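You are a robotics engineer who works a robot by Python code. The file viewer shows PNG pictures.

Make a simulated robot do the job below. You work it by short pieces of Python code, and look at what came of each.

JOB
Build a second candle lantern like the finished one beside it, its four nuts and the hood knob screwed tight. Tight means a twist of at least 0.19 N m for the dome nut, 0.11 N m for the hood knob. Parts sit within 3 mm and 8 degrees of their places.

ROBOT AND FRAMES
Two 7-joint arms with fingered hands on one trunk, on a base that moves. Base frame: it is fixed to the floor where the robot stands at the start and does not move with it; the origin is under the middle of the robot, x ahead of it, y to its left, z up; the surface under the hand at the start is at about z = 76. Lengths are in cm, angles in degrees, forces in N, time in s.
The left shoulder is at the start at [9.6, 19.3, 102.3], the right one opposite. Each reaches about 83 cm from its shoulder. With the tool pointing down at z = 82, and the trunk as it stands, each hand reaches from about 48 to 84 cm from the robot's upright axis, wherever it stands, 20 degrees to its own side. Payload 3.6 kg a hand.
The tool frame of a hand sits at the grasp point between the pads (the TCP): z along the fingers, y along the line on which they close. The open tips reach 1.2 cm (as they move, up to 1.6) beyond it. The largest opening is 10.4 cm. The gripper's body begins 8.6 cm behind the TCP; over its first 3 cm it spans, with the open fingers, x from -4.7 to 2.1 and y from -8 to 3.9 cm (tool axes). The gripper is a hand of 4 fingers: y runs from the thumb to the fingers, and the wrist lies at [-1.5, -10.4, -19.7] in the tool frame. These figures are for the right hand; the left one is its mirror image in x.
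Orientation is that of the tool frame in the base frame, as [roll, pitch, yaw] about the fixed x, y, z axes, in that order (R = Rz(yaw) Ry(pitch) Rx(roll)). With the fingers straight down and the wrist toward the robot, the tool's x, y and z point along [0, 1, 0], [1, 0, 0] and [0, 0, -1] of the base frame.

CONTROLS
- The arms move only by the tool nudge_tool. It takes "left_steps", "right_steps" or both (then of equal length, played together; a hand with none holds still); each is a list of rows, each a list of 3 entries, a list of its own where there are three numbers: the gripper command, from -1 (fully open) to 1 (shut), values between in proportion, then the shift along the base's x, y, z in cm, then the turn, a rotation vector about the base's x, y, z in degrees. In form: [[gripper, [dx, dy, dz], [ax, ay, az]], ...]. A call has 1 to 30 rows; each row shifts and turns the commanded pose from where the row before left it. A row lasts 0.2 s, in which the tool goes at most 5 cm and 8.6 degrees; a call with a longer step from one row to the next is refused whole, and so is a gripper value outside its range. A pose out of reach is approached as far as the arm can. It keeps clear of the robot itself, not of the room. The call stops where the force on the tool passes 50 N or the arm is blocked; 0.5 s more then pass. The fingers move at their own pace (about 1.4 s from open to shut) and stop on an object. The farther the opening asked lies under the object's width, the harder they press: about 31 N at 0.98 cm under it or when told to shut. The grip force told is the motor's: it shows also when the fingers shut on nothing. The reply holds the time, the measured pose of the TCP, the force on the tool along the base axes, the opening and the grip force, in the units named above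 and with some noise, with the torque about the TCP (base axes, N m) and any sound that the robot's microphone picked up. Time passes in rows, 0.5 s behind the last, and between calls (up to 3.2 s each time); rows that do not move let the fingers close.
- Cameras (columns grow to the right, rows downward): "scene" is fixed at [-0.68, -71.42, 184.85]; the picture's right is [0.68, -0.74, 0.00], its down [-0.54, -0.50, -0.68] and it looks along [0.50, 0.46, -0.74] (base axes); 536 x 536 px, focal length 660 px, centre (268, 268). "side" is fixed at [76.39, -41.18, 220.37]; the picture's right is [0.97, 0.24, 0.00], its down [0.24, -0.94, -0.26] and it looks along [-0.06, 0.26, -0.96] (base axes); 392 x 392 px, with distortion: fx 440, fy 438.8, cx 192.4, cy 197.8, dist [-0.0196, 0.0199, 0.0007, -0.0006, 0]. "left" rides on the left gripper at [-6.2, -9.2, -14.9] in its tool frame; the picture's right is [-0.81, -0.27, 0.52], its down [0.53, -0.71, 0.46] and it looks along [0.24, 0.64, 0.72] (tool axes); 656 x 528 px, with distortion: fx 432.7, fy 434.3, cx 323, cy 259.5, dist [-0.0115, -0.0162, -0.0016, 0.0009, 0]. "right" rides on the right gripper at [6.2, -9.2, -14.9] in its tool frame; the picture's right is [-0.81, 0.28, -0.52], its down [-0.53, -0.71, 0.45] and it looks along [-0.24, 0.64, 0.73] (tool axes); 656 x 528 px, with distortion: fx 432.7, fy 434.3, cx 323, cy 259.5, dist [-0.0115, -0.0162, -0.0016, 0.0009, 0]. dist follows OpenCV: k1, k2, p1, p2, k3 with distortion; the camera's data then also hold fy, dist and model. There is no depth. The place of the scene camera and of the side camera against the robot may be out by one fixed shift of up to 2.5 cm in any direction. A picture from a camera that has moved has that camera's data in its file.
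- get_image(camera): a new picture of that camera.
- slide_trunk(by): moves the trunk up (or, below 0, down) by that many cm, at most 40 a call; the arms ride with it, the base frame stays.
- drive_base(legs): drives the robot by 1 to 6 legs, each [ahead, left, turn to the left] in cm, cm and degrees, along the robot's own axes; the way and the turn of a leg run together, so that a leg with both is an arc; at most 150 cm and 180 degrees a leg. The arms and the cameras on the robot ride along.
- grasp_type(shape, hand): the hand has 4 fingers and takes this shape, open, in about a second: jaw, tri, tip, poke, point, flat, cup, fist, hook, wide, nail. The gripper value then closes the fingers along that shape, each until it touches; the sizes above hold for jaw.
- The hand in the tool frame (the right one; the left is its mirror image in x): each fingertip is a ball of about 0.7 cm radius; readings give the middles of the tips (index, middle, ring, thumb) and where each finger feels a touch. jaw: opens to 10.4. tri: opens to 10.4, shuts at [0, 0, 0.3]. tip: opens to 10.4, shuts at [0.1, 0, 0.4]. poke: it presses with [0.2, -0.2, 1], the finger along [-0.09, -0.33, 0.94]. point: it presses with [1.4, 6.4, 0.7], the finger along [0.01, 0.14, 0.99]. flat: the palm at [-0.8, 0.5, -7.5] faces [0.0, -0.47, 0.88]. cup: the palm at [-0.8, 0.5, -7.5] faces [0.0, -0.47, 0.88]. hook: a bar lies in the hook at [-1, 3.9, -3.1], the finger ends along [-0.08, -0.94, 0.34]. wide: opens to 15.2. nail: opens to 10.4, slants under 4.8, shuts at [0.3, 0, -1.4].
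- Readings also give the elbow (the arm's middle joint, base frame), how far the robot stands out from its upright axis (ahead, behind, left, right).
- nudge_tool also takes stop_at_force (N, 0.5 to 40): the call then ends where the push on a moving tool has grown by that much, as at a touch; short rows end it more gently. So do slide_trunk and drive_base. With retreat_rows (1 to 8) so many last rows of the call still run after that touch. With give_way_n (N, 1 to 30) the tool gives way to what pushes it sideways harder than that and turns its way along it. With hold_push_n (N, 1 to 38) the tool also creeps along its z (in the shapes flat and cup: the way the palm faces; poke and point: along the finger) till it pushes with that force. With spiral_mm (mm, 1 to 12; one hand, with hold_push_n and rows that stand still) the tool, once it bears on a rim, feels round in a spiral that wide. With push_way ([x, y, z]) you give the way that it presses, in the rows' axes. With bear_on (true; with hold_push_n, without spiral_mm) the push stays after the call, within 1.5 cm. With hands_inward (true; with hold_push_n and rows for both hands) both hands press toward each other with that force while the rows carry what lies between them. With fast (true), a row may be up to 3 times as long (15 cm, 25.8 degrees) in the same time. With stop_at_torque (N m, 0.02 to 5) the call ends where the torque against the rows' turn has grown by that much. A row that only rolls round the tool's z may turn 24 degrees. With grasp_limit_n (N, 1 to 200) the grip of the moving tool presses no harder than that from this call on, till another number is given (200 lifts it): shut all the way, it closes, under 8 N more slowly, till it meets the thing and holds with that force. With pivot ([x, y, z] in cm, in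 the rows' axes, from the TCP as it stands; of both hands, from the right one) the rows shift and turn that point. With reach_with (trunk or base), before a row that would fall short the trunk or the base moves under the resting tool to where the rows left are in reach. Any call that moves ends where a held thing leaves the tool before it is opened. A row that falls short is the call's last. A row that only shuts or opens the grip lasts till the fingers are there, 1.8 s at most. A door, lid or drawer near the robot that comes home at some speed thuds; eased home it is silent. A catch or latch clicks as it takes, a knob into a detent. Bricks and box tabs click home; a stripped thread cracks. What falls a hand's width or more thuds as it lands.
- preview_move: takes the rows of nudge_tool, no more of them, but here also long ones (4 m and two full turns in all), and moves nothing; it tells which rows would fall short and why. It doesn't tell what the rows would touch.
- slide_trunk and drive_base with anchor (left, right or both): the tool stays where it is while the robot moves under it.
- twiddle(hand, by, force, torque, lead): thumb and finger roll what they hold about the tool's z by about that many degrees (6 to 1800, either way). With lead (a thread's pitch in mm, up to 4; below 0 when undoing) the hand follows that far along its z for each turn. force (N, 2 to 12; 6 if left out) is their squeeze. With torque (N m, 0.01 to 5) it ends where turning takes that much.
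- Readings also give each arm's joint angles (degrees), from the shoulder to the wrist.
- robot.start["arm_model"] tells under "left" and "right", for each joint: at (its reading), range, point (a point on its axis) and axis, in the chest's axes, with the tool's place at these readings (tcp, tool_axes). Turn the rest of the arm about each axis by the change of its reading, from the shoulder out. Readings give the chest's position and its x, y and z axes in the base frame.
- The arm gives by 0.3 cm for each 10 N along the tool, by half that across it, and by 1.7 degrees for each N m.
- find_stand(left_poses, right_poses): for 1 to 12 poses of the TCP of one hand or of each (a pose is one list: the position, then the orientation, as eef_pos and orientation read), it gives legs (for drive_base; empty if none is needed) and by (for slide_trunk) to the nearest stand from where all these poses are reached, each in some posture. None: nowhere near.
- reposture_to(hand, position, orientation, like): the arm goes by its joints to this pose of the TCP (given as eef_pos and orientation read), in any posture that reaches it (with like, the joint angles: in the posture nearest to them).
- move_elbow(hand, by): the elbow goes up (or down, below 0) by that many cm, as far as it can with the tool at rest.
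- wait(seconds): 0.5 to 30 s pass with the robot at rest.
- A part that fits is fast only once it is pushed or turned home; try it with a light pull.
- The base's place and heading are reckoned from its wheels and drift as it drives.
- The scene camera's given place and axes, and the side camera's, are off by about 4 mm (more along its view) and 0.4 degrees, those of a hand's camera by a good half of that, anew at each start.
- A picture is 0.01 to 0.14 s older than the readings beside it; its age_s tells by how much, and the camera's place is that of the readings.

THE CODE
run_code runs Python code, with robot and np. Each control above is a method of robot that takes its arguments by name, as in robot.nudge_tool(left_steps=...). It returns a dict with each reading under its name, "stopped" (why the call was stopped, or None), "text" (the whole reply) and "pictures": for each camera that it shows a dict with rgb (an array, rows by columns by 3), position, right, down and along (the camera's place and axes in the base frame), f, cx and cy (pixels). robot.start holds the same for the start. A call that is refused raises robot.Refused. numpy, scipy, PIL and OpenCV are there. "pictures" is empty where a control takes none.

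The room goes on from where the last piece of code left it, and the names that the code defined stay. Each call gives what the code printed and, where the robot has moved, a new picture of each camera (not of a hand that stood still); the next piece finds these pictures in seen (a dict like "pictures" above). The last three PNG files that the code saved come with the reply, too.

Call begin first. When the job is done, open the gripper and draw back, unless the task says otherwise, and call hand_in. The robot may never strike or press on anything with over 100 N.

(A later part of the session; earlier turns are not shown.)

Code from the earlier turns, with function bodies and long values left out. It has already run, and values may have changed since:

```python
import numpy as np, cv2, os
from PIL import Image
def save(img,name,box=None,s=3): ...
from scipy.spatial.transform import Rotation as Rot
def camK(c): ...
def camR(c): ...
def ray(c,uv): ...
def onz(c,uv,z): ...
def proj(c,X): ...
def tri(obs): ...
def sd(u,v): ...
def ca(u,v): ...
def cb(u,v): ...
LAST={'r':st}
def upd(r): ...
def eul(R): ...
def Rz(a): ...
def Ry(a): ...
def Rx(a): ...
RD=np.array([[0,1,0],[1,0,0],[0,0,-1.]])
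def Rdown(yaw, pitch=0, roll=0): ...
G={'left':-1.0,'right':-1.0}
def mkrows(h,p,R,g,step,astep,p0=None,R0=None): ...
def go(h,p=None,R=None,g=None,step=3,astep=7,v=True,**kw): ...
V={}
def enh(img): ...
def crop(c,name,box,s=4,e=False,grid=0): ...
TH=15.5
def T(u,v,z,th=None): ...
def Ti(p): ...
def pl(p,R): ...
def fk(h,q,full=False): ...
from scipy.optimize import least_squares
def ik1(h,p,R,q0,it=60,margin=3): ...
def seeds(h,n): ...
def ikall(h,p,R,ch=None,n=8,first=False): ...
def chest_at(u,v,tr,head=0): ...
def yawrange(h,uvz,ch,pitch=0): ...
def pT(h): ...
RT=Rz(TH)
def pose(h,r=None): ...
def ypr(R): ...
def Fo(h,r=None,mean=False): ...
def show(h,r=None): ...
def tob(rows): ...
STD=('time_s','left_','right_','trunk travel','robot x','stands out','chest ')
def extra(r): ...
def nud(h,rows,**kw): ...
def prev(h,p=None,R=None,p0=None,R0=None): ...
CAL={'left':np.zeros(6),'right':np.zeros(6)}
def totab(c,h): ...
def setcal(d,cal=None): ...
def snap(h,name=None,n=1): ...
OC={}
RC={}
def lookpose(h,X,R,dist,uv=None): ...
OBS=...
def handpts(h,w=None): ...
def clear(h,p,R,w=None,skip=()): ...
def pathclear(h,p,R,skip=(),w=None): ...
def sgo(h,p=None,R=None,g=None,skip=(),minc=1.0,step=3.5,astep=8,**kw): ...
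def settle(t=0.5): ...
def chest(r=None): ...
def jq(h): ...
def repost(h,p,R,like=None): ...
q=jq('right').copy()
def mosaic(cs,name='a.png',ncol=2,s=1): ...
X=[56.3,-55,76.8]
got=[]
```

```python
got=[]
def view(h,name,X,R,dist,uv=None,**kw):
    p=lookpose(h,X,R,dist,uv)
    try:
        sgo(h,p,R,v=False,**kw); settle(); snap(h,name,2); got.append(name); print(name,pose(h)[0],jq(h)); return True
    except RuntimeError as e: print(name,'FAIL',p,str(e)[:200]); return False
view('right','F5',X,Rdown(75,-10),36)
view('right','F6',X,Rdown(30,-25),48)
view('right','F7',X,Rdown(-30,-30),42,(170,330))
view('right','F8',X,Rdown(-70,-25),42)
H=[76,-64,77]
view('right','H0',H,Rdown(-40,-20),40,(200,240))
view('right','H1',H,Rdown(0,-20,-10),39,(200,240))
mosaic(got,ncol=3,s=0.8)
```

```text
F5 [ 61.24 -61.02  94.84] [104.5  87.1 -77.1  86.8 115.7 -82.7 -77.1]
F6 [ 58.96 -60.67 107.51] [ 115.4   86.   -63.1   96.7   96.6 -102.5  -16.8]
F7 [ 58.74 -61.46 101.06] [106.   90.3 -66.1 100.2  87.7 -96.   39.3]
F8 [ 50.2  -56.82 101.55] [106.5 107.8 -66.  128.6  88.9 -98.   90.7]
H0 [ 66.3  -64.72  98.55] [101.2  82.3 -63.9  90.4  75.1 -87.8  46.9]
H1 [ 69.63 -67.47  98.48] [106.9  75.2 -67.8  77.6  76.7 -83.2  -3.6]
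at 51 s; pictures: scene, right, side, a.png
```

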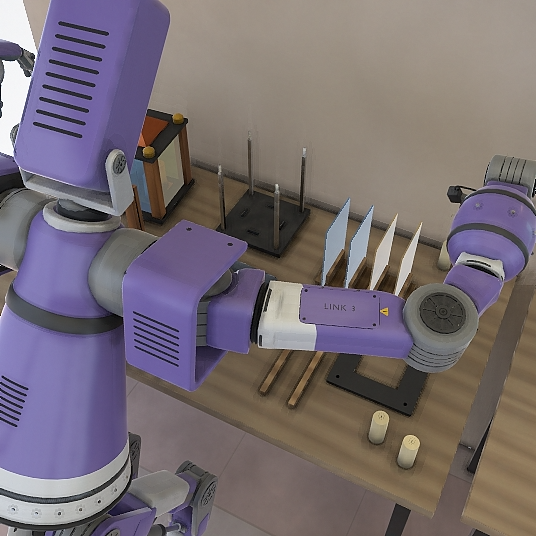

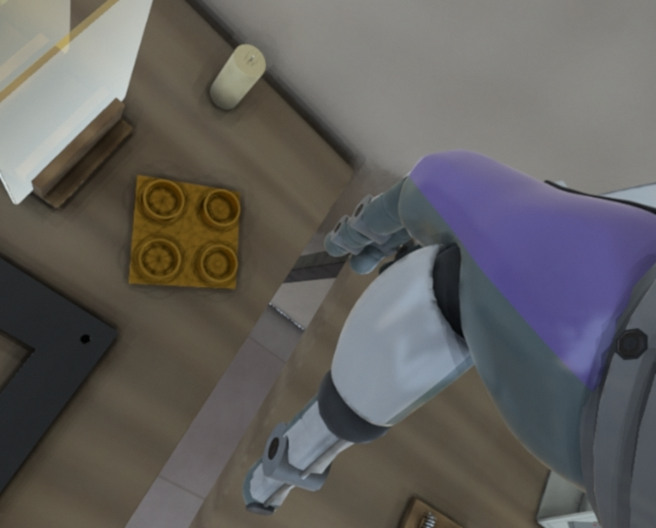

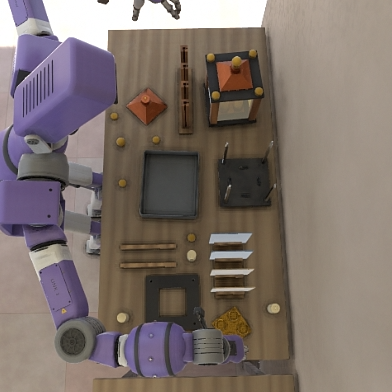

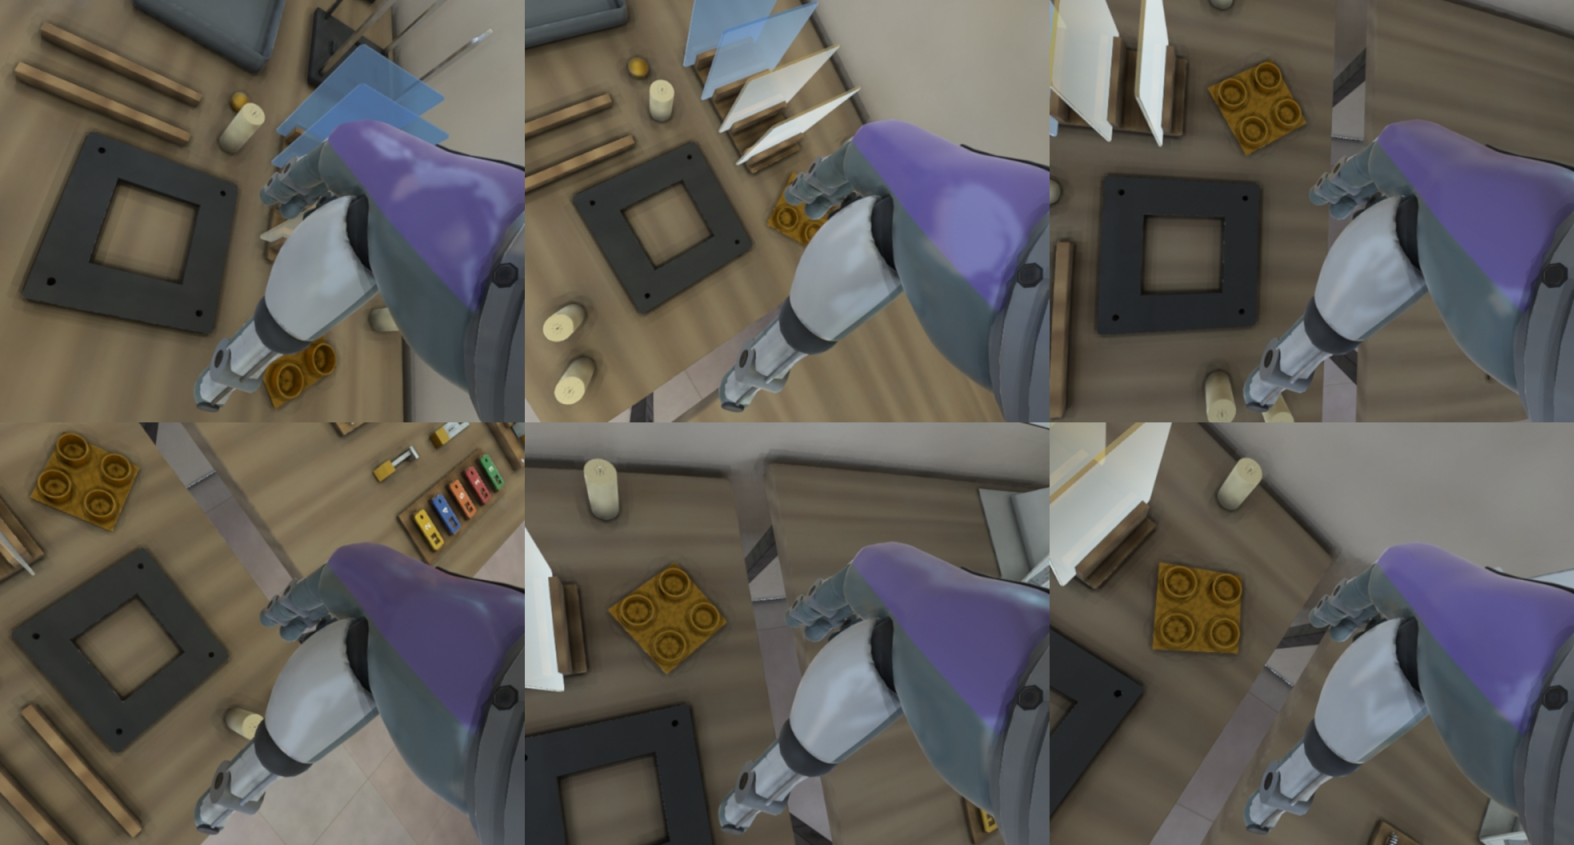

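```python
def darkblob(c,uv,r=14):
    g=c['rgb'].astype(float).mean(2); H_,W_=g.shape
    x,y=int(round(uv[0])),int(round(uv[1]))
    if x<r+8 or y<r+8 or x>W_-r-8 or y>H_-r-8: return None
    gb=cv2.GaussianBlur(g,(0,0),2); sub=gb[y-r:y+r+1,x-r:x+r+1]; j,i=np.unravel_index(sub.argmin(),sub.shape); x+=i-r;y+=j-r
    sub=g[y-8:y+9,x-8:x+9]; yy,xx=np.mgrid[-8:9,-8:9]; rr=np.hypot(xx,yy)
    bg=np.median(sub[(rr>6.5)&(rr<8.5)]); mn=sub.min()
    if mn>0.6*bg or bg>90: return None
    w=np.clip((0.75*bg+0.25*mn-sub)/(0.5*(bg-mn)),0,1)*(rr<7.5)
    return np.array([x+(w*xx).sum()/w.sum(),y+(w*yy).sum()/w.sum()])
FH=np.array([[49.45,-48.14,76.8],[63.1,-48.14,76.8],[63.1,-61.8,76.8],[49.5,-61.8,76.8]])
obs=[]
for n in ['F0','F3','F4','F5','F6','F7','F8','H0','H1']:
    for k in range(4):
        uv=proj(V[n],FH[k])[0]; b=darkblob(V[n],uv)
        if b is not None: obs.append((n,k,b))
    print(n,[ (o[1],(o[2]-proj(V[n],FH[o[1]])[0]).round(1).tolist()) for o in obs if o[0]==n])
def res(x):
    out=[]
    for n,k,b in obs:
        c=setcal(dict(V[n]),x[:6]); out+=list(proj(c,x[6:].reshape(4,3)[k])[0]-b)
    return np.r_[out,x[:3]/0.3*0.3,x[3:6]/0.4*0.3]
s=least_squares(res,np.r_[np.zeros(6),FH.ravel()],loss='soft_l1',f_scale=0.5)
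print(s.x[:6]);print(s.x[6:].reshape(4,3)); e=s.fun[:-6].reshape(-1,2); print(np.sqrt((e**2).mean()))
for n in sorted(set(o[0] for o in obs)): print(n,[e[i].round(1).tolist() for i,o in enumerate(obs) if o[0]==n])
print(np.sqrt(np.diag(np.linalg.inv(s.jac.T@s.jac)))[:9]*0.3)
```

```text
F0 [(0, [9.4, -16.4]), (1, [4.1, -10.9]), (2, [1.0, -12.9]), (3, [3.5, -18.2])]
F3 [(0, [7.3, -15.2]), (1, [3.4, -11.0]), (2, [0.6, -12.8]), (3, [3.3, -16.9])]
F4 [(0, [17.8, -6.9]), (1, [10.0, -5.5]), (2, [9.3, -10.7]), (3, [17.2, -14.2])]
F5 [(0, [17.4, 2.3]), (1, [11.1, -0.2]), (2, [14.9, -4.9])]
F6 [(0, [12.1, -8.0]), (1, [7.8, -7.0]), (2, [6.9, -9.7]), (3, [10.5, -11.1])]
F7 [(0, [-1.9, -17.5]), (1, [-2.6, -14.3]), (2, [-5.4, -13.9]), (3, [-4.6, -16.2])]
F8 [(0, [-10.2, -10.4]), (1, [-10.1, -8.7]), (2, [-11.3, -7.7]), (3, [-10.7, -8.4])]
H0 [(2, [-8.8, -16.6])]
H1 [(2, [6.8, -17.8])]
[ 0.42 -0.21 -0.61  0.19  0.28  0.48]
[[ 50.57 -47.95  77.07]
 [ 64.16 -47.78  77.08]
 [ 64.34 -61.35  77.1 ]
 [ 50.75 -61.57  76.97]]
0.5849961702928207
F0 [[0.2, 1.0], [0.3, 0.9], [0.0, 0.8], [-0.2, 1.3]]
F3 [[-0.4, -1.1], [-0.0, -0.7], [-0.2, -0.9], [-0.4, -0.7]]
F4 [[0.6, -0.1], [-0.1, -0.2], [-0.2, -0.3], [0.4, -0.1]]
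F5 [[-0.3, 0.3], [-0.2, 0.2], [-0.2, -0.1]]
F6 [[-0.2, -0.6], [0.1, -0.2], [0.1, -0.1], [-0.0, -0.2]]
F7 [[0.3, 1.3], [-0.1, 1.0], [0.7, 0.8], [0.8, 1.2]]
F8 [[-0.3, 0.0], [-0.3, -0.2], [-0.1, -0.4], [0.0, -0.4]]
H0 [[0.2, 0.8]]
H1 [[0.3, -1.8]]
[0.08 0.09 0.08 0.11 0.09 0.11 0.03 0.02 0.07]
at 51 s; pictures: none, as the robot has not moved
```

```python
CAL['right']=s.x[:6].copy()
for c in V.values():
    if 'p0' in c: setcal(c)
a=crop(V['H0'],None,(95,165,235,325),5,True,20); b=crop(V['H1'],None,(115,160,255,320),5,True,20)
c_=crop(V['F0'],None,(240,140,380,300),5,True,20); d=crop(V['F5'],None,(300,390,440,528),5,True,20)
Image.fromarray(np.hstack([a,b])).save('a.png')
d=cv2.copyMakeBorder(d,0,c_.shape[0]-d.shape[0],0,0,0)
Image.fromarray(np.hstack([c_,d])).save('b.png')
```

```text
at 51 s; pictures: a.png, b.png
```

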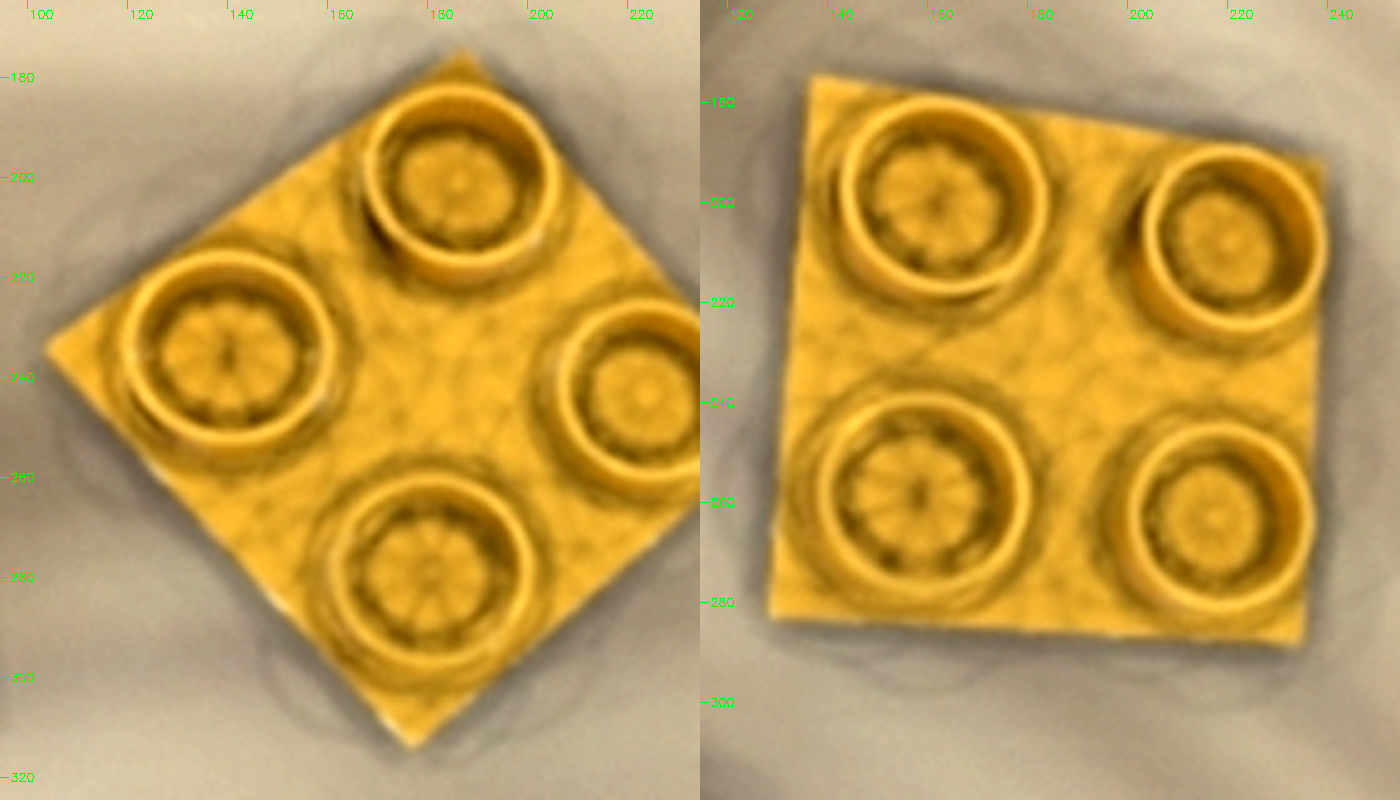

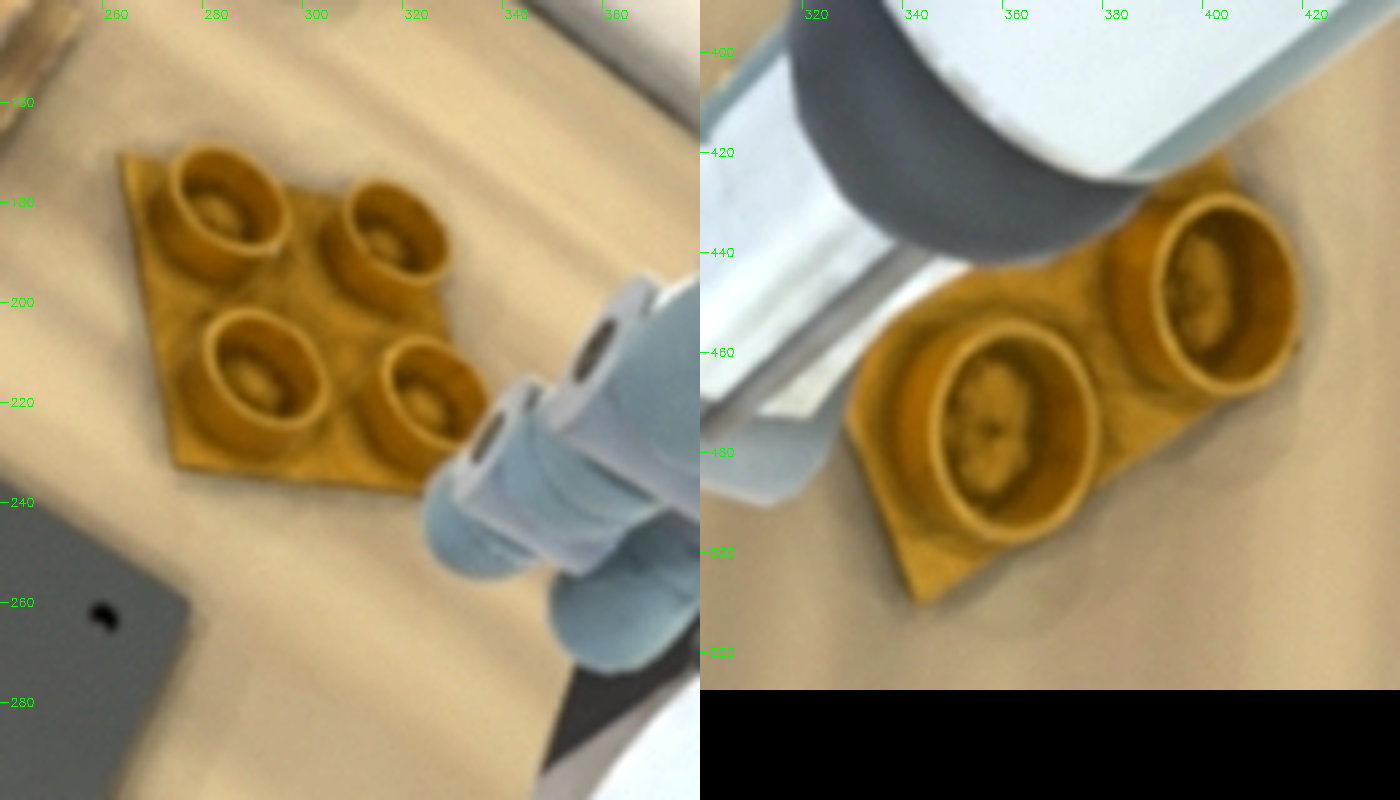

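```python
from scipy.ndimage import map_coordinates, gaussian_filter1d
def seg(A,B,n=12,m=0.08):
    t=np.linspace(m,1-m,n)[:,None]; A=np.array(A,float);B=np.array(B,float)
    return A+(B-A)*t, np.tile((B-A)/np.linalg.norm(B-A),(n,1))
def circ(Cn,r,n=24,R=np.eye(3),a0=0,a1=360):
    a=np.radians(np.linspace(a0,a1,n,endpoint=False))
    return np.array(Cn)+r*np.c_[np.cos(a),np.sin(a),0*a]@R.T, np.c_[-np.sin(a),np.cos(a),0*a]@R.T
def chan(c,k):
    key='ch_'+k
    if key not in c:
        f=c['rgb'].astype(float)
        c[key]={'gray':lambda:f.mean(2)[...,None],'gold':lambda:(f[...,0]-f[...,2])[...,None],'rgb':lambda:f,'rg':lambda:(f[...,0]-f[...,1])[...,None],
                'sat':lambda:(200*(f[...,0]-f[...,2])/(f.sum(2)/3+10))[...,None],'log':lambda:60*np.log(f.mean(2)+5)[...,None]}[k]()
    return c[key]
def search(c,X,Tn,kind,ch,w,thr=1.0):
    uv=proj(c,X); t=proj(c,X+0.01*Tn)-uv; t/=np.linalg.norm(t,axis=1)[:,None]+1e-12; nr=np.c_[t[:,1],-t[:,0]]
    ss=np.arange(-w-2,w+2.01,0.25); im=chan(c,ch)
    prof=0
    for o in(-1,0,1):
        Pp=uv[:,None,:]+ss[None,:,None]*nr[:,None,:]+o*t[:,None,:]
        prof=prof+np.stack([map_coordinates(im[...,k],[Pp[...,1],Pp[...,0]],order=1,mode='nearest') for k in range(im.shape[2])],-1)/3
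    if kind=='edge': sc=np.linalg.norm(gaussian_filter1d(prof,3,axis=1,order=1),axis=2)*4
    elif kind=='up': sc=gaussian_filter1d(prof,3,axis=1,order=1).mean(2)*4
    elif kind=='dn': sc=-gaussian_filter1d(prof,3,axis=1,order=1).mean(2)*4
    elif kind=='ridge': sc=-gaussian_filter1d(prof-prof.mean(1,keepdims=True),4,axis=1,order=2).mean(2)*16
    elif kind=='valley': sc=gaussian_filter1d(prof-prof.mean(1,keepdims=True),4,axis=1,order=2).mean(2)*16
    sc2=sc*np.exp(-0.5*(ss/(1.5*w))**2); sc2[:,np.abs(ss)>w]=-1e9
    j=sc2.argmax(1); i=np.arange(len(j)); a,b,d=sc[i,j-1],sc[i,j],sc[i,j+1]
    off=np.clip(0.5*(a-d)/(a-2*b+d-1e-9),-1,1); s_=ss[j]+0.25*off
    H_,W_=im.shape[:2]
    ok=(b>thr)&(np.abs(ss[j])<w-0.2)&(uv[:,0]>3)&(uv[:,0]<W_-4)&(uv[:,1]>3)&(uv[:,1]<H_-4)
    if 'mask' in c:
        q=np.clip(uv.round().astype(int),0,[W_-1,H_-1]); ok&=~c['mask'][q[:,1],q[:,0]]
    return uv+s_[:,None]*nr,nr,ok
def fit(model,x0,views,ws=(8,5,3,2),prior=None,v=True,fs=0.4):
    views=[V[c] if isinstance(c,str) else c for c in views]; x=np.array(x0,float); x00=x.copy()
    for w in ws:
        M=[]
        for c in views:
            cs=model(x,c); got_=[search(c,X,Tn,kind,ch,w) for (X,Tn),kind,ch in cs]
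            M.append([np.concatenate([g[k] for g in got_]) for k in range(3)]+[x.copy()])
        def res(x):
            out=[]
            for c,(m,nr,ok,xr) in zip(views,M):
                c['xref']=xr
                X=np.vstack([a[0][0] for a in model(x,c)]); out.append(((proj(c,X)-m)*nr).sum(1)[ok]); del c['xref']
            if prior is not None: out.append((x-x00)/np.array(prior)*0.4)
            return np.concatenate(out)
        s=least_squares(res,x,loss='cauchy',f_scale=max(fs,w/5),x_scale='jac',max_nfev=30); x=s.x
    if v: print('fit',x.round(3),'n',len(s.fun),'med',np.median(np.abs(s.fun)).round(2),'inl',(np.abs(s.fun)<1).mean().round(2))
    return x
def overlay(model,x,c,s=4,pad=15,box=None,e=True):
    c=V[c] if isinstance(c,str) else c
    uv=proj(c,np.vstack([a[0][0] for a in model(x,c)]))
    if box is None: box=[max(0,int(uv[:,0].min()-pad)),max(0,int(uv[:,1].min()-pad)),min(c['rgb'].shape[1],int(uv[:,0].max()+pad)),min(c['rgb'].shape[0],int(uv[:,1].max()+pad))]
    im=crop(c,None,box,s,e).copy()
    for p in uv: cv2.circle(im,(int(((p[0]-box[0]+.5)*s-.5)*16),int(((p[1]-box[1]+.5)*s-.5)*16)),20,(0,255,0),-1,cv2.LINE_AA,4)
    return im
def row(ims,name='a.png',h=None):
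    if h: ims=[cv2.resize(i,None,fx=h/i.shape[0],fy=h/i.shape[0],interpolation=cv2.INTER_AREA) for i in ims]
    H_=max(i.shape[0] for i in ims); im=np.hstack([cv2.copyMakeBorder(i,0,H_-i.shape[0],0,4,0) for i in ims])
    if name: Image.fromarray(im).save(name)
    return im
SQ=np.array([[1,1,0],[-1,1,0],[-1,-1,0],[1,-1,0.]])
def m_holder(x,c):
    u,v,a,z0,hw,d,r,z1=x; R=Rz(a); Cn=np.array([u,v,0]); out=[]
    Q=Cn+SQ@R.T*hw+[0,0,z0]
    for i in range(4): out.append((seg(Q[i],Q[(i+1)%4],14,0.04),'edge','gold'))
    for i in range(4): out.append((circ(Cn+R@SQ[i]*d+[0,0,z1],r),'ridge','gray'))
    return out
Q=[onz(V['H1'],p,76.6) for p in[(136.5,174.5),(239.5,192),(235,288),(128.5,283)]];print(np.array(Q),np.mean(Q,0))
a=np.degrees(np.arctan2(*(Q[1]-Q[0])[1::-1]));print(a,np.linalg.norm(Q[1]-Q[0]))
xh=fit(m_holder,[*np.mean(Q,0)[:2],a,76.6,4.6,2.45,1.55,78.2],['H0','H1','F3','F7','F8'])
row([overlay(m_holder,xh,n) for n in ['H0','H1','F3','F8']],h=400)
```

```text
[[ 77.19 -56.39  76.6 ]
 [ 82.12 -64.04  76.6 ]
 [ 74.54 -68.99  76.6 ]
 [ 69.55 -61.39  76.6 ]] [ 75.85 -62.7   76.6 ]
-57.20879528351527 9.0981195355022
fit [ 76.05 -62.66 -56.9   76.25   4.61   2.5    1.56  77.75] n 751 med 0.23 inl 0.85
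at 51 s; pictures: a.png
```

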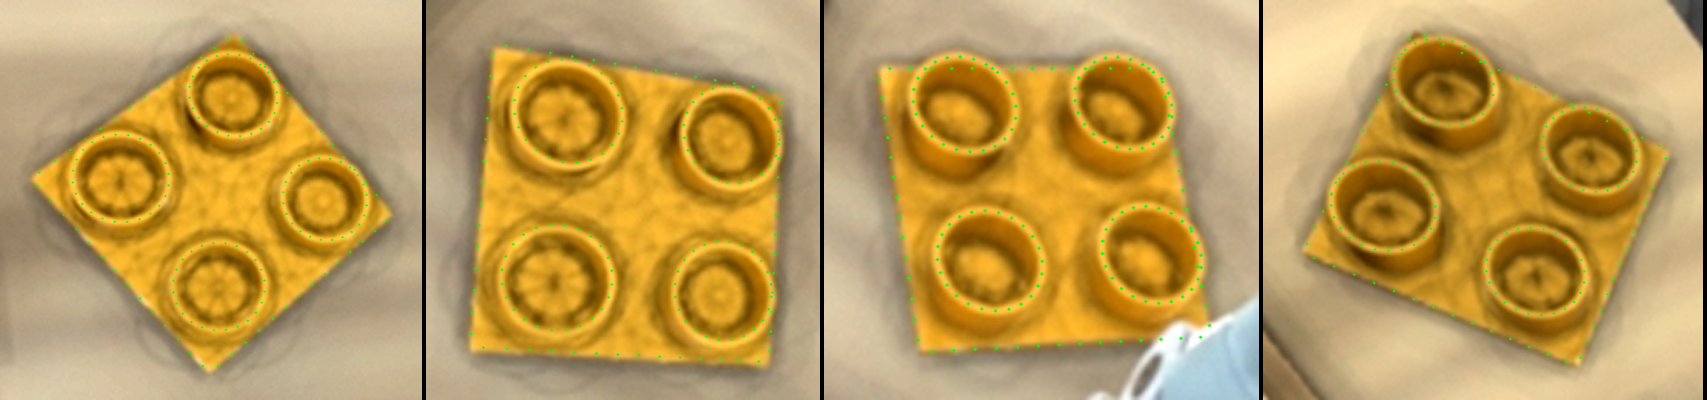

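```python
def cylsil(c,A,B,r,n=10,m=0.1):
    A=np.array(A,float);B=np.array(B,float); ax=(B-A)/np.linalg.norm(B-A); d=np.array(c['position'])-A; d-=ax*(d@ax); L=np.linalg.norm(d); d/=L; e=np.cross(ax,d)
    out=[]
    for sg in(1,-1):
        o=r*(d*r/L+sg*e*np.sqrt(1-(r/L)**2)); out.append(seg(A+o,B+o,n,m))
    return out
def m_candle(x,c):
    u,v,z1,r=x; out=[(s_,'edge','rgb') for s_ in cylsil(c,[u,v,z1-6],[u,v,z1],r)]
    d=np.array([u,v])-c['position'][:2]; a=np.degrees(np.arctan2(d[1],d[0]))
    out.append((circ([u,v,z1],r,12,a0=a-80,a1=a+90),'edge','rgb')); return out
CAN={}
for k,x0,vs in [('c1',[63.7,-40.5,83.2,1.35],['F0','F3','F4','F5','F6']),('c2',[42.5,-59.2,83.2,1.35],['F0','F3','F6']),('c3',[40.6,-65.5,83.2,1.35],['F0','F6']),('c4',[88.9,-57.2,83.2,1.35],['F0','H0','H1'])]:
    CAN[k]=fit(m_candle,x0,vs,prior=[5,5,0.3,1])
row([overlay(m_candle,CAN[k],n) for k,n in [('c1','F4'),('c2','F3'),('c3','F6'),('c4','H0')]],h=300,name='b.png')
got=[]
B0=[82,-15.2,84]
sgo('right',[66,-55,106],Rdown(0,-10))
view('right','B0',B0,Rdown(0,-15),44,(180,270))
view('right','B1',B0,Rdown(50,-15),42,(180,270))
view('right','B2',[82,-15.2,80],Rdown(20,-30),48,(180,290))
view('right','B3',B0,Rdown(-30,-15),44,(180,270))
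mosaic(got)
```

```text
fit [ 63.82 -40.37  83.16   1.41] n 164 med 0.22 inl 0.98
fit [ 42.38 -59.15  83.37   1.41] n 100 med 0.56 inl 0.66
fit [ 40.34 -65.36  83.37   1.41] n 52 med 0.16 inl 1.0
fit [ 88.92 -57.28  83.11   1.41] n 100 med 0.43 inl 0.88
r p [ 66.06 -54.86 105.93] ypr [ -0.5 -10.1  -0.3] F [ 0.3  0.4 -0.4] M [-0.02 -0.03  0.02] w 10.4 gf 0.0 
B0 [ 75.15 -21.62 109.78] [ 122.2   27.5  -68.6   90.8   74.1 -102.2   58.6]
B1 [ 82.94 -24.47 107.7 ] [119.5  21.3 -64.7  60.   82.3 -91.2 -12.4]
B2 FAIL [ 85.5  -19.77 110.61] clearance (-1.1, 'wall') for [ 85.5  -19.77 110.61]
B3 [ 72.67 -17.61 109.78] [ 133.6   20.8  -83.8   91.    82.6 -104.8   97.8]
at 61 s; pictures: scene, right, side, b.png, a.png
```

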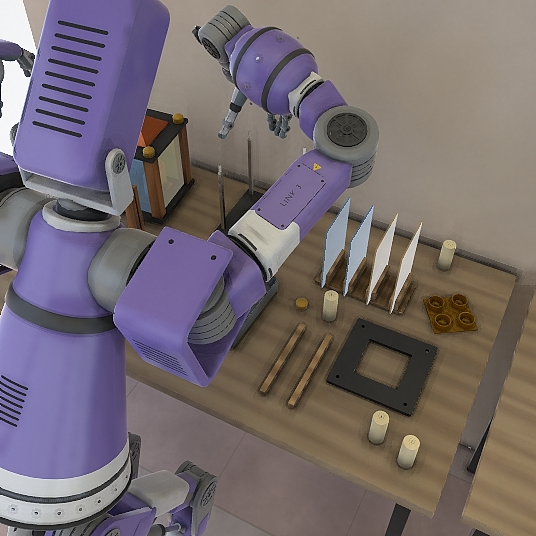

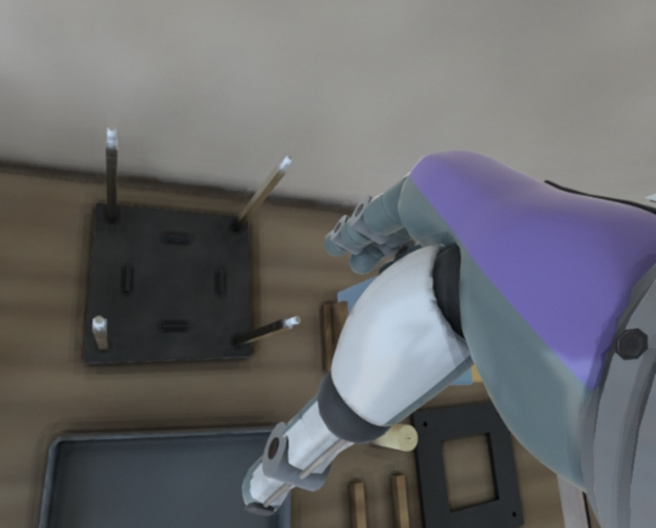

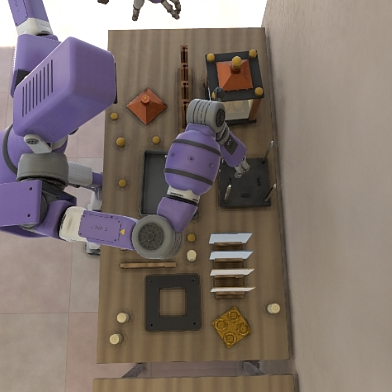

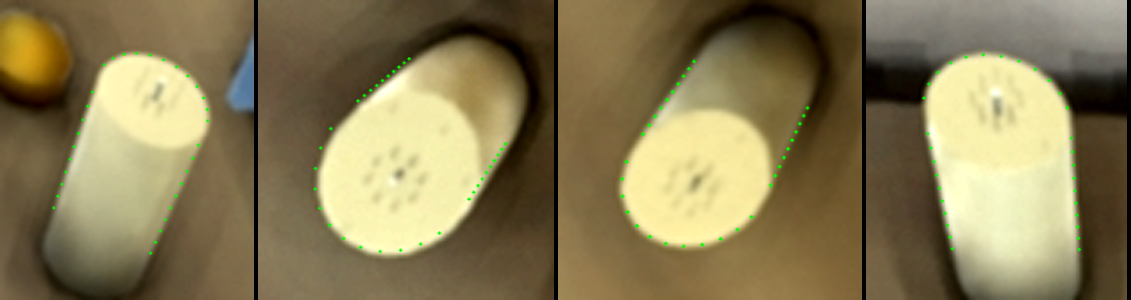

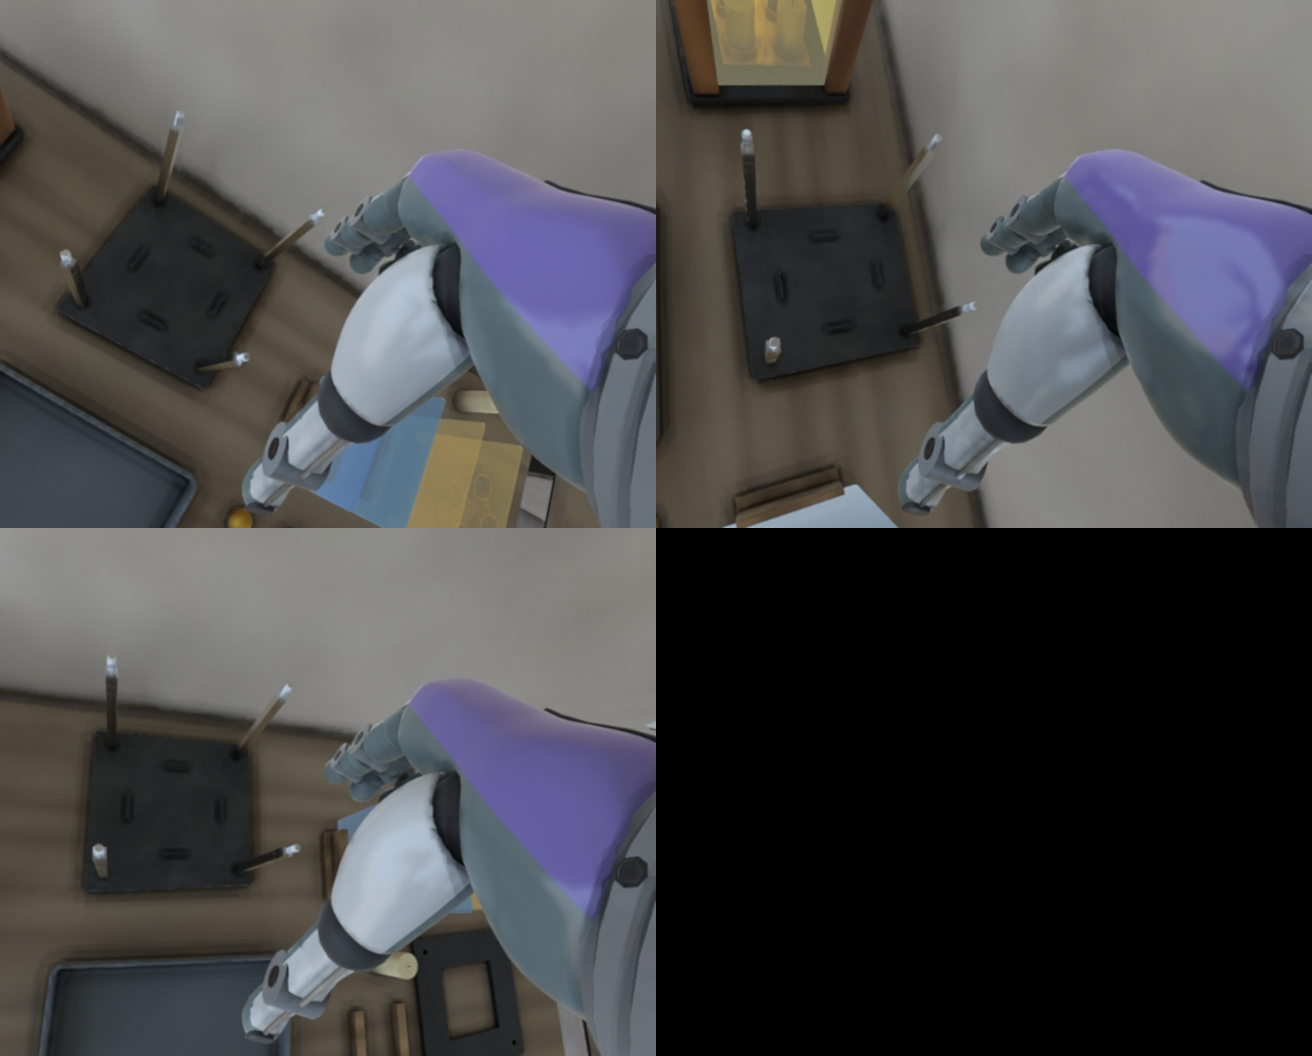

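```python
row([crop(V['B1'],None,(60,115,330,395),3,True,20),crop(V['B1'],None,(20,0,220,110),4,True)],'a.png')
row([crop(V['B3'],None,(92,118,132,178),8,True,10),crop(V['B3'],None,(255,146,305,206),8,True,10),crop(V['B3'],None,(80,305,120,365),8,True,10),crop(V['B3'],None,(250,295,310,355),8,True,10)],'b.png')
```

```text
at 61 s; pictures: a.png, b.png
```

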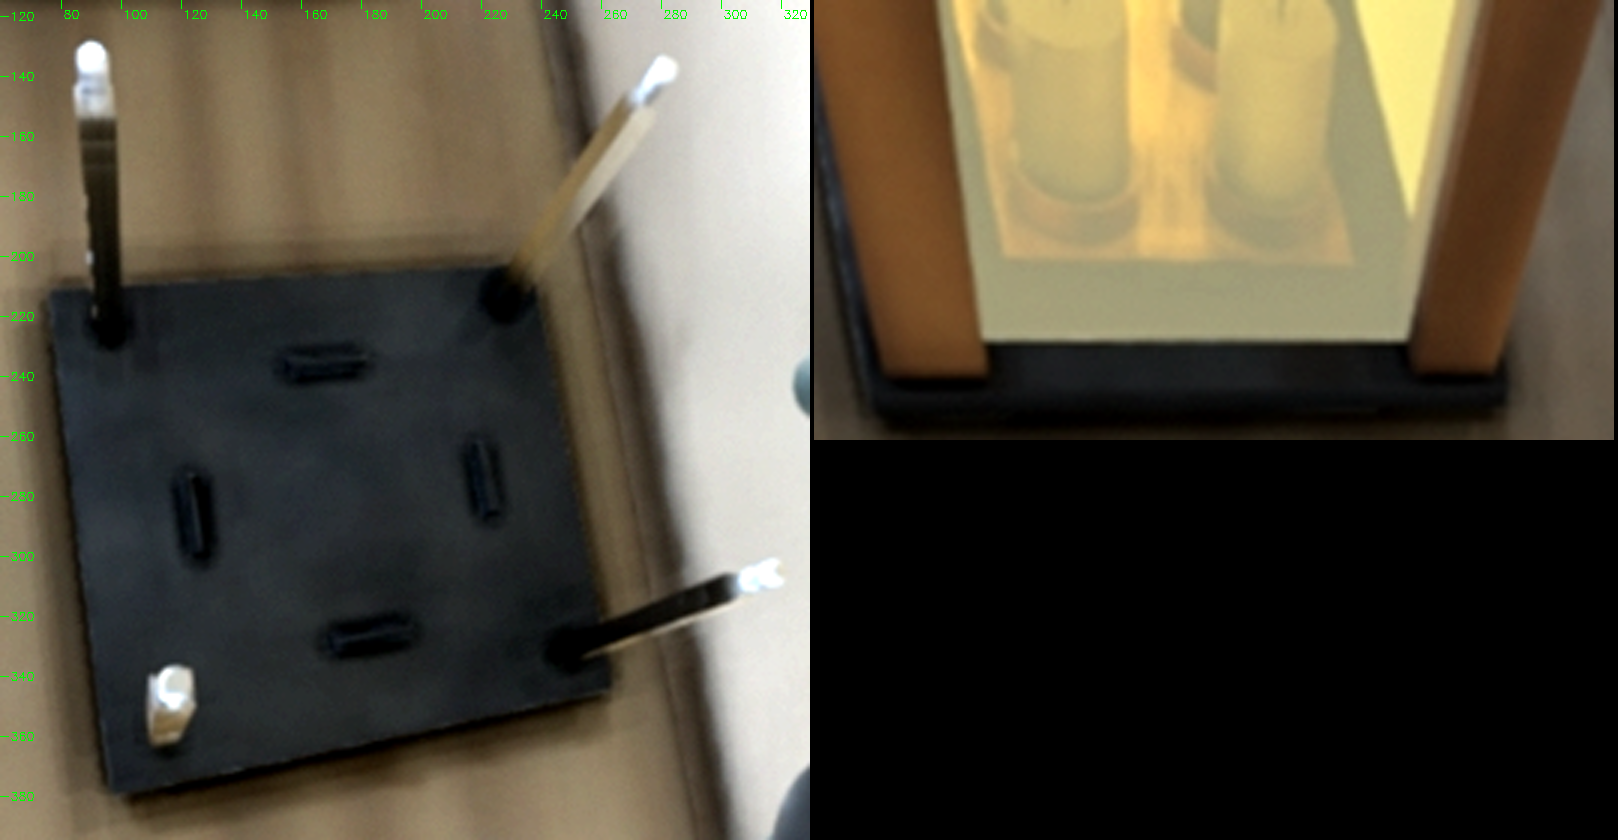

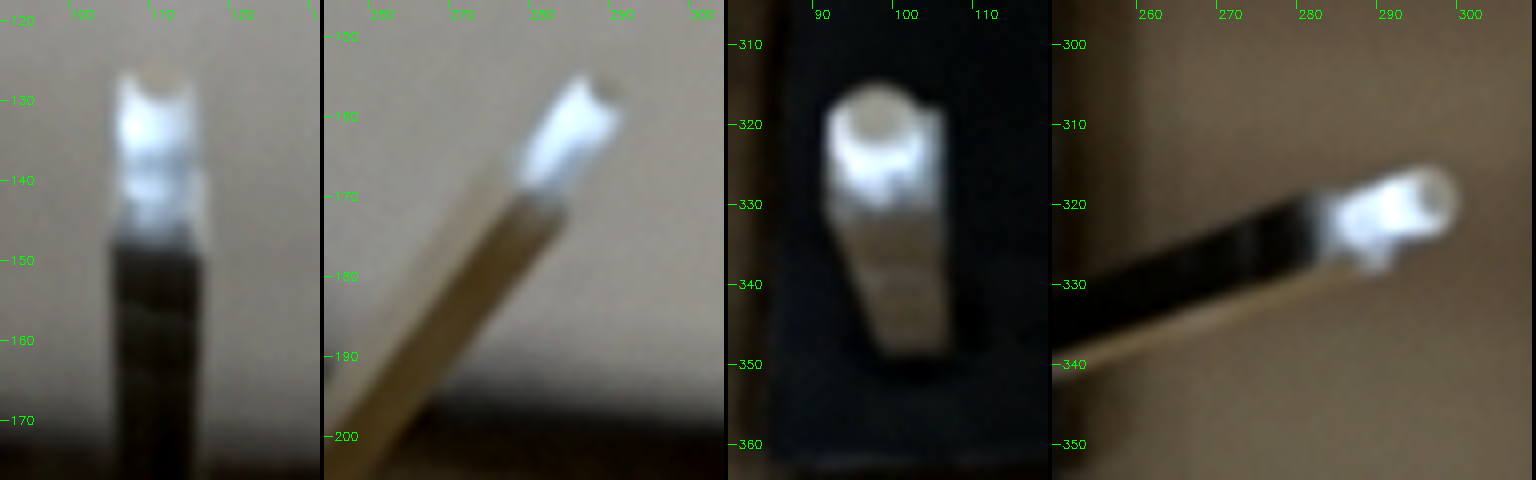

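```python
tips={'BL':[('B3',(110.8,128.5)),('B1',(280.5,137)),('B0',(179.5,113))],'BR':[('B3',(289.5,156.7)),('B1',(316,305)),('B0',(320.5,213))],'FL':[('B3',(98.3,319)),('B1',(89.5,132)),('B0',(66,254))],'FR':[('B3',(297,319.5)),('B1',(117,341)),('B0',(244,358))]}
for k,o in tips.items(): print(k,*tri([(V[n],uv) for n,uv in o]))
def boxsil(c,Cn,R,hw,z0,z1,n=10,m=0.05):
    # two silhouette edges of an upright square bar
    Q=np.array(Cn)+SQ@R.T*hw; cp=np.array(c['position']); d=np.array(Cn)-cp; d=d-R[:,2]*(d@R[:,2]); e=np.cross(R[:,2],d)
    s_=((Q-cp)@e)/((Q-cp)@d); return [seg(Q[i]+R[:,2]*z0,Q[i]+R[:,2]*z1,n,m) for i in(s_.argmin(),s_.argmax())]
def m_base(x,c):
    u,v,a,zt,hw,d,rh=x; R=Rz(a); Cn=np.array([u,v,0]); out=[]
    Q=Cn+SQ@R.T*hw
    for i in range(4):
        A,B=Q[i],Q[(i+1)%4]; nrm=(A+B)/2-Cn; vis=(c['position']-A)@nrm>0
        out.append((seg(A+[0,0,zt],B+[0,0,zt],0 if vis else 14,0.06) if not vis else seg(A+[0,0,zt],B+[0,0,zt],1,0.5),'edge','rgb'))
    for i in range(4):
        for s_ in boxsil(c,Cn+R@SQ[i]*d,R,rh,80,94.5,14): out.append((s_,'edge','rgb'))
    return out
xb=fit(m_base,[82,-15.1,0.7,77.6,8.3,6.8,0.38],['B0','B1','B3'],ws=(5,3,2,2))
row([overlay(m_base,xb,n,3) for n in ['B0','B1','B3']],h=560)
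```

```text
BL [88.96 -8.45 96.62] [array([-0.3,  1.3]), array([ 1.1, -0.6]), array([0.5, 0.3])]
BR [ 88.94 -21.9   96.74] [array([-0.5,  2.4]), array([ 1. , -0.5]), array([ 1.1, -1. ])]
FL [75.51 -8.65 96.88] [array([0. , 1.2]), array([0.4, 0.1]), array([ 0.4, -0.8])]
FR [ 75.55 -22.03  96.77] [array([-0.4,  1.2]), array([-0.6,  0.3]), array([ 1.1, -1.4])]
Traceback (most recent call last):
  File "code22", line 17, in <module>
    xb=fit(m_base,[82,-15.1,0.7,77.6,8.3,6.8,0.38],['B0','B1','B3'],ws=(5,3,2,2))
  File "code19", line 50, in fit
    s=least_squares(res,x,loss='cauchy',f_scale=max(fs,w/5),x_scale='jac',max_nfev=30); x=s.x
  File "code19", line 47, in res
    X=np.vstack([a[0][0] for a in model(x,c)]); out.append(((proj(c,X)-m)*nr).sum(1)[ok]); del c['xref']
                                                             ~~~~~~~~~^~
ValueError: operands could not be broadcast together with shapes (168,2) (155,2)
at 61 s; pictures: none, as the robot has not moved
```

```python
def m_base(x,c):
    u,v,a,zt,hw,d,rh=x; R=Rz(a); Cn=np.array([u,v,0]); out=[]
    Q=Cn+SQ@R.T*hw
    for i in range(4):
        A,B=Q[i],Q[(i+1)%4]; nrm=(A+B)/2-Cn; vis=(c['position']-A)@nrm>0
        z=76.1 if vis else zt
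        out.append((seg(A+[0,0,z],B+[0,0,z],4 if vis*0 else 12,0.06),'edge','rgb'))
    for i in range(4):
        for s_ in boxsil(c,Cn+R@SQ[i]*d,R,rh,80,94.5,14): out.append((s_,'edge','rgb'))
    return out
xb=fit(m_base,[82.2,-15.25,0.7,77.6,8.3,6.8,0.38],['B0','B1','B3'],ws=(5,3,2,2))
for n in ['B0','B1','B3']: fit(m_base,xb,[n],ws=(3,2,2),prior=[9,9,9,.001,.001,.001,.001])
row([overlay(m_base,xb,n,3) for n in ['B0','B1','B3']],h=560)
```

```text
fit [ 82.32 -15.25   0.46  77.53   8.53   6.76   0.39] n 410 med 0.29 inl 0.86
fit [ 82.29 -15.22   0.34  77.53   8.53   6.76   0.39] n 125 med 0.23 inl 0.9
fit [ 82.31 -15.26   0.42  77.53   8.53   6.76   0.39] n 156 med 0.25 inl 0.88
fit [ 82.36 -15.27   0.48  77.53   8.53   6.76   0.39] n 143 med 0.24 inl 0.89
at 61 s; pictures: a.png
```

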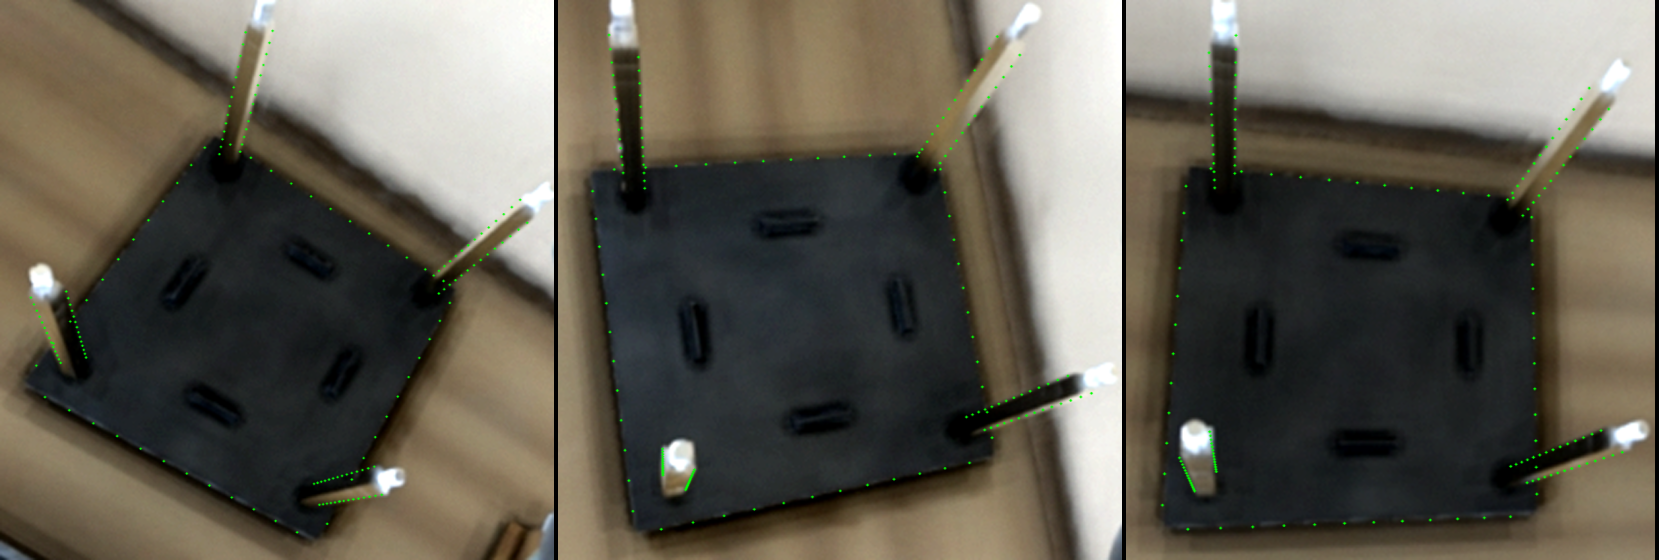

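```python
def shift_obs(du,dv):
    for k in OBS:
        b=list(OBS[k]); b[0]+=du;b[1]+=du;b[2]+=dv;b[3]+=dv; OBS[k]=tuple(b)
shift_obs(1.2,0.4)
OBS['wall']=(93.6,200,-200,200,0,300)
def shape(h,s):
    r=upd(robot.grasp_type(shape=s,hand=h)); G[h]=-1.0; return r
def grip(h,g,n=1,**kw):
    r=nud(h,[[g,[0,0,0],[0,0,0]]]*n,**kw); return r
def gw(w): return float(np.clip(1-2*w/10.4,-1,1))
sgo('right',[68,-25,103],Rdown(0,0))
shape('right','tri'); r=grip('right',gw(4)); print(r['right_gripper_width'],r['right_fingertips'])
got=[]
view('left','G0',[63,-25,113],Rdown(-80,45),42,(470,230))
view('left','G1',[63,-25,113],Rdown(-110,40),42,(470,230))
mosaic(got)
```

```text
r p [ 68.09 -24.64 102.94] ypr [ 0.2  0.3 -0.1] F [-0.5  0.1  0.9] M [ 0.03 -0.01  0.01] w 10.4 gf 0.1 
4.08 [[0.84, 2.74, 0.32], [-0.92, 2.67, 0.35], [-2.51, -0.65, -5.44], [-0.02, -2.87, 0.33]]
G0 [ 67.14   0.61 116.72] [ 97.1  69.7 -52.3 102.8 152.5 -56.3 -60.3]
G1 FAIL [ 79.43  -5.58 118.73] clearance (-0.3, 'wall') for [ 79.43  -5.58 118.73]
at 69 s; pictures: scene, right, left, side, a.png
```

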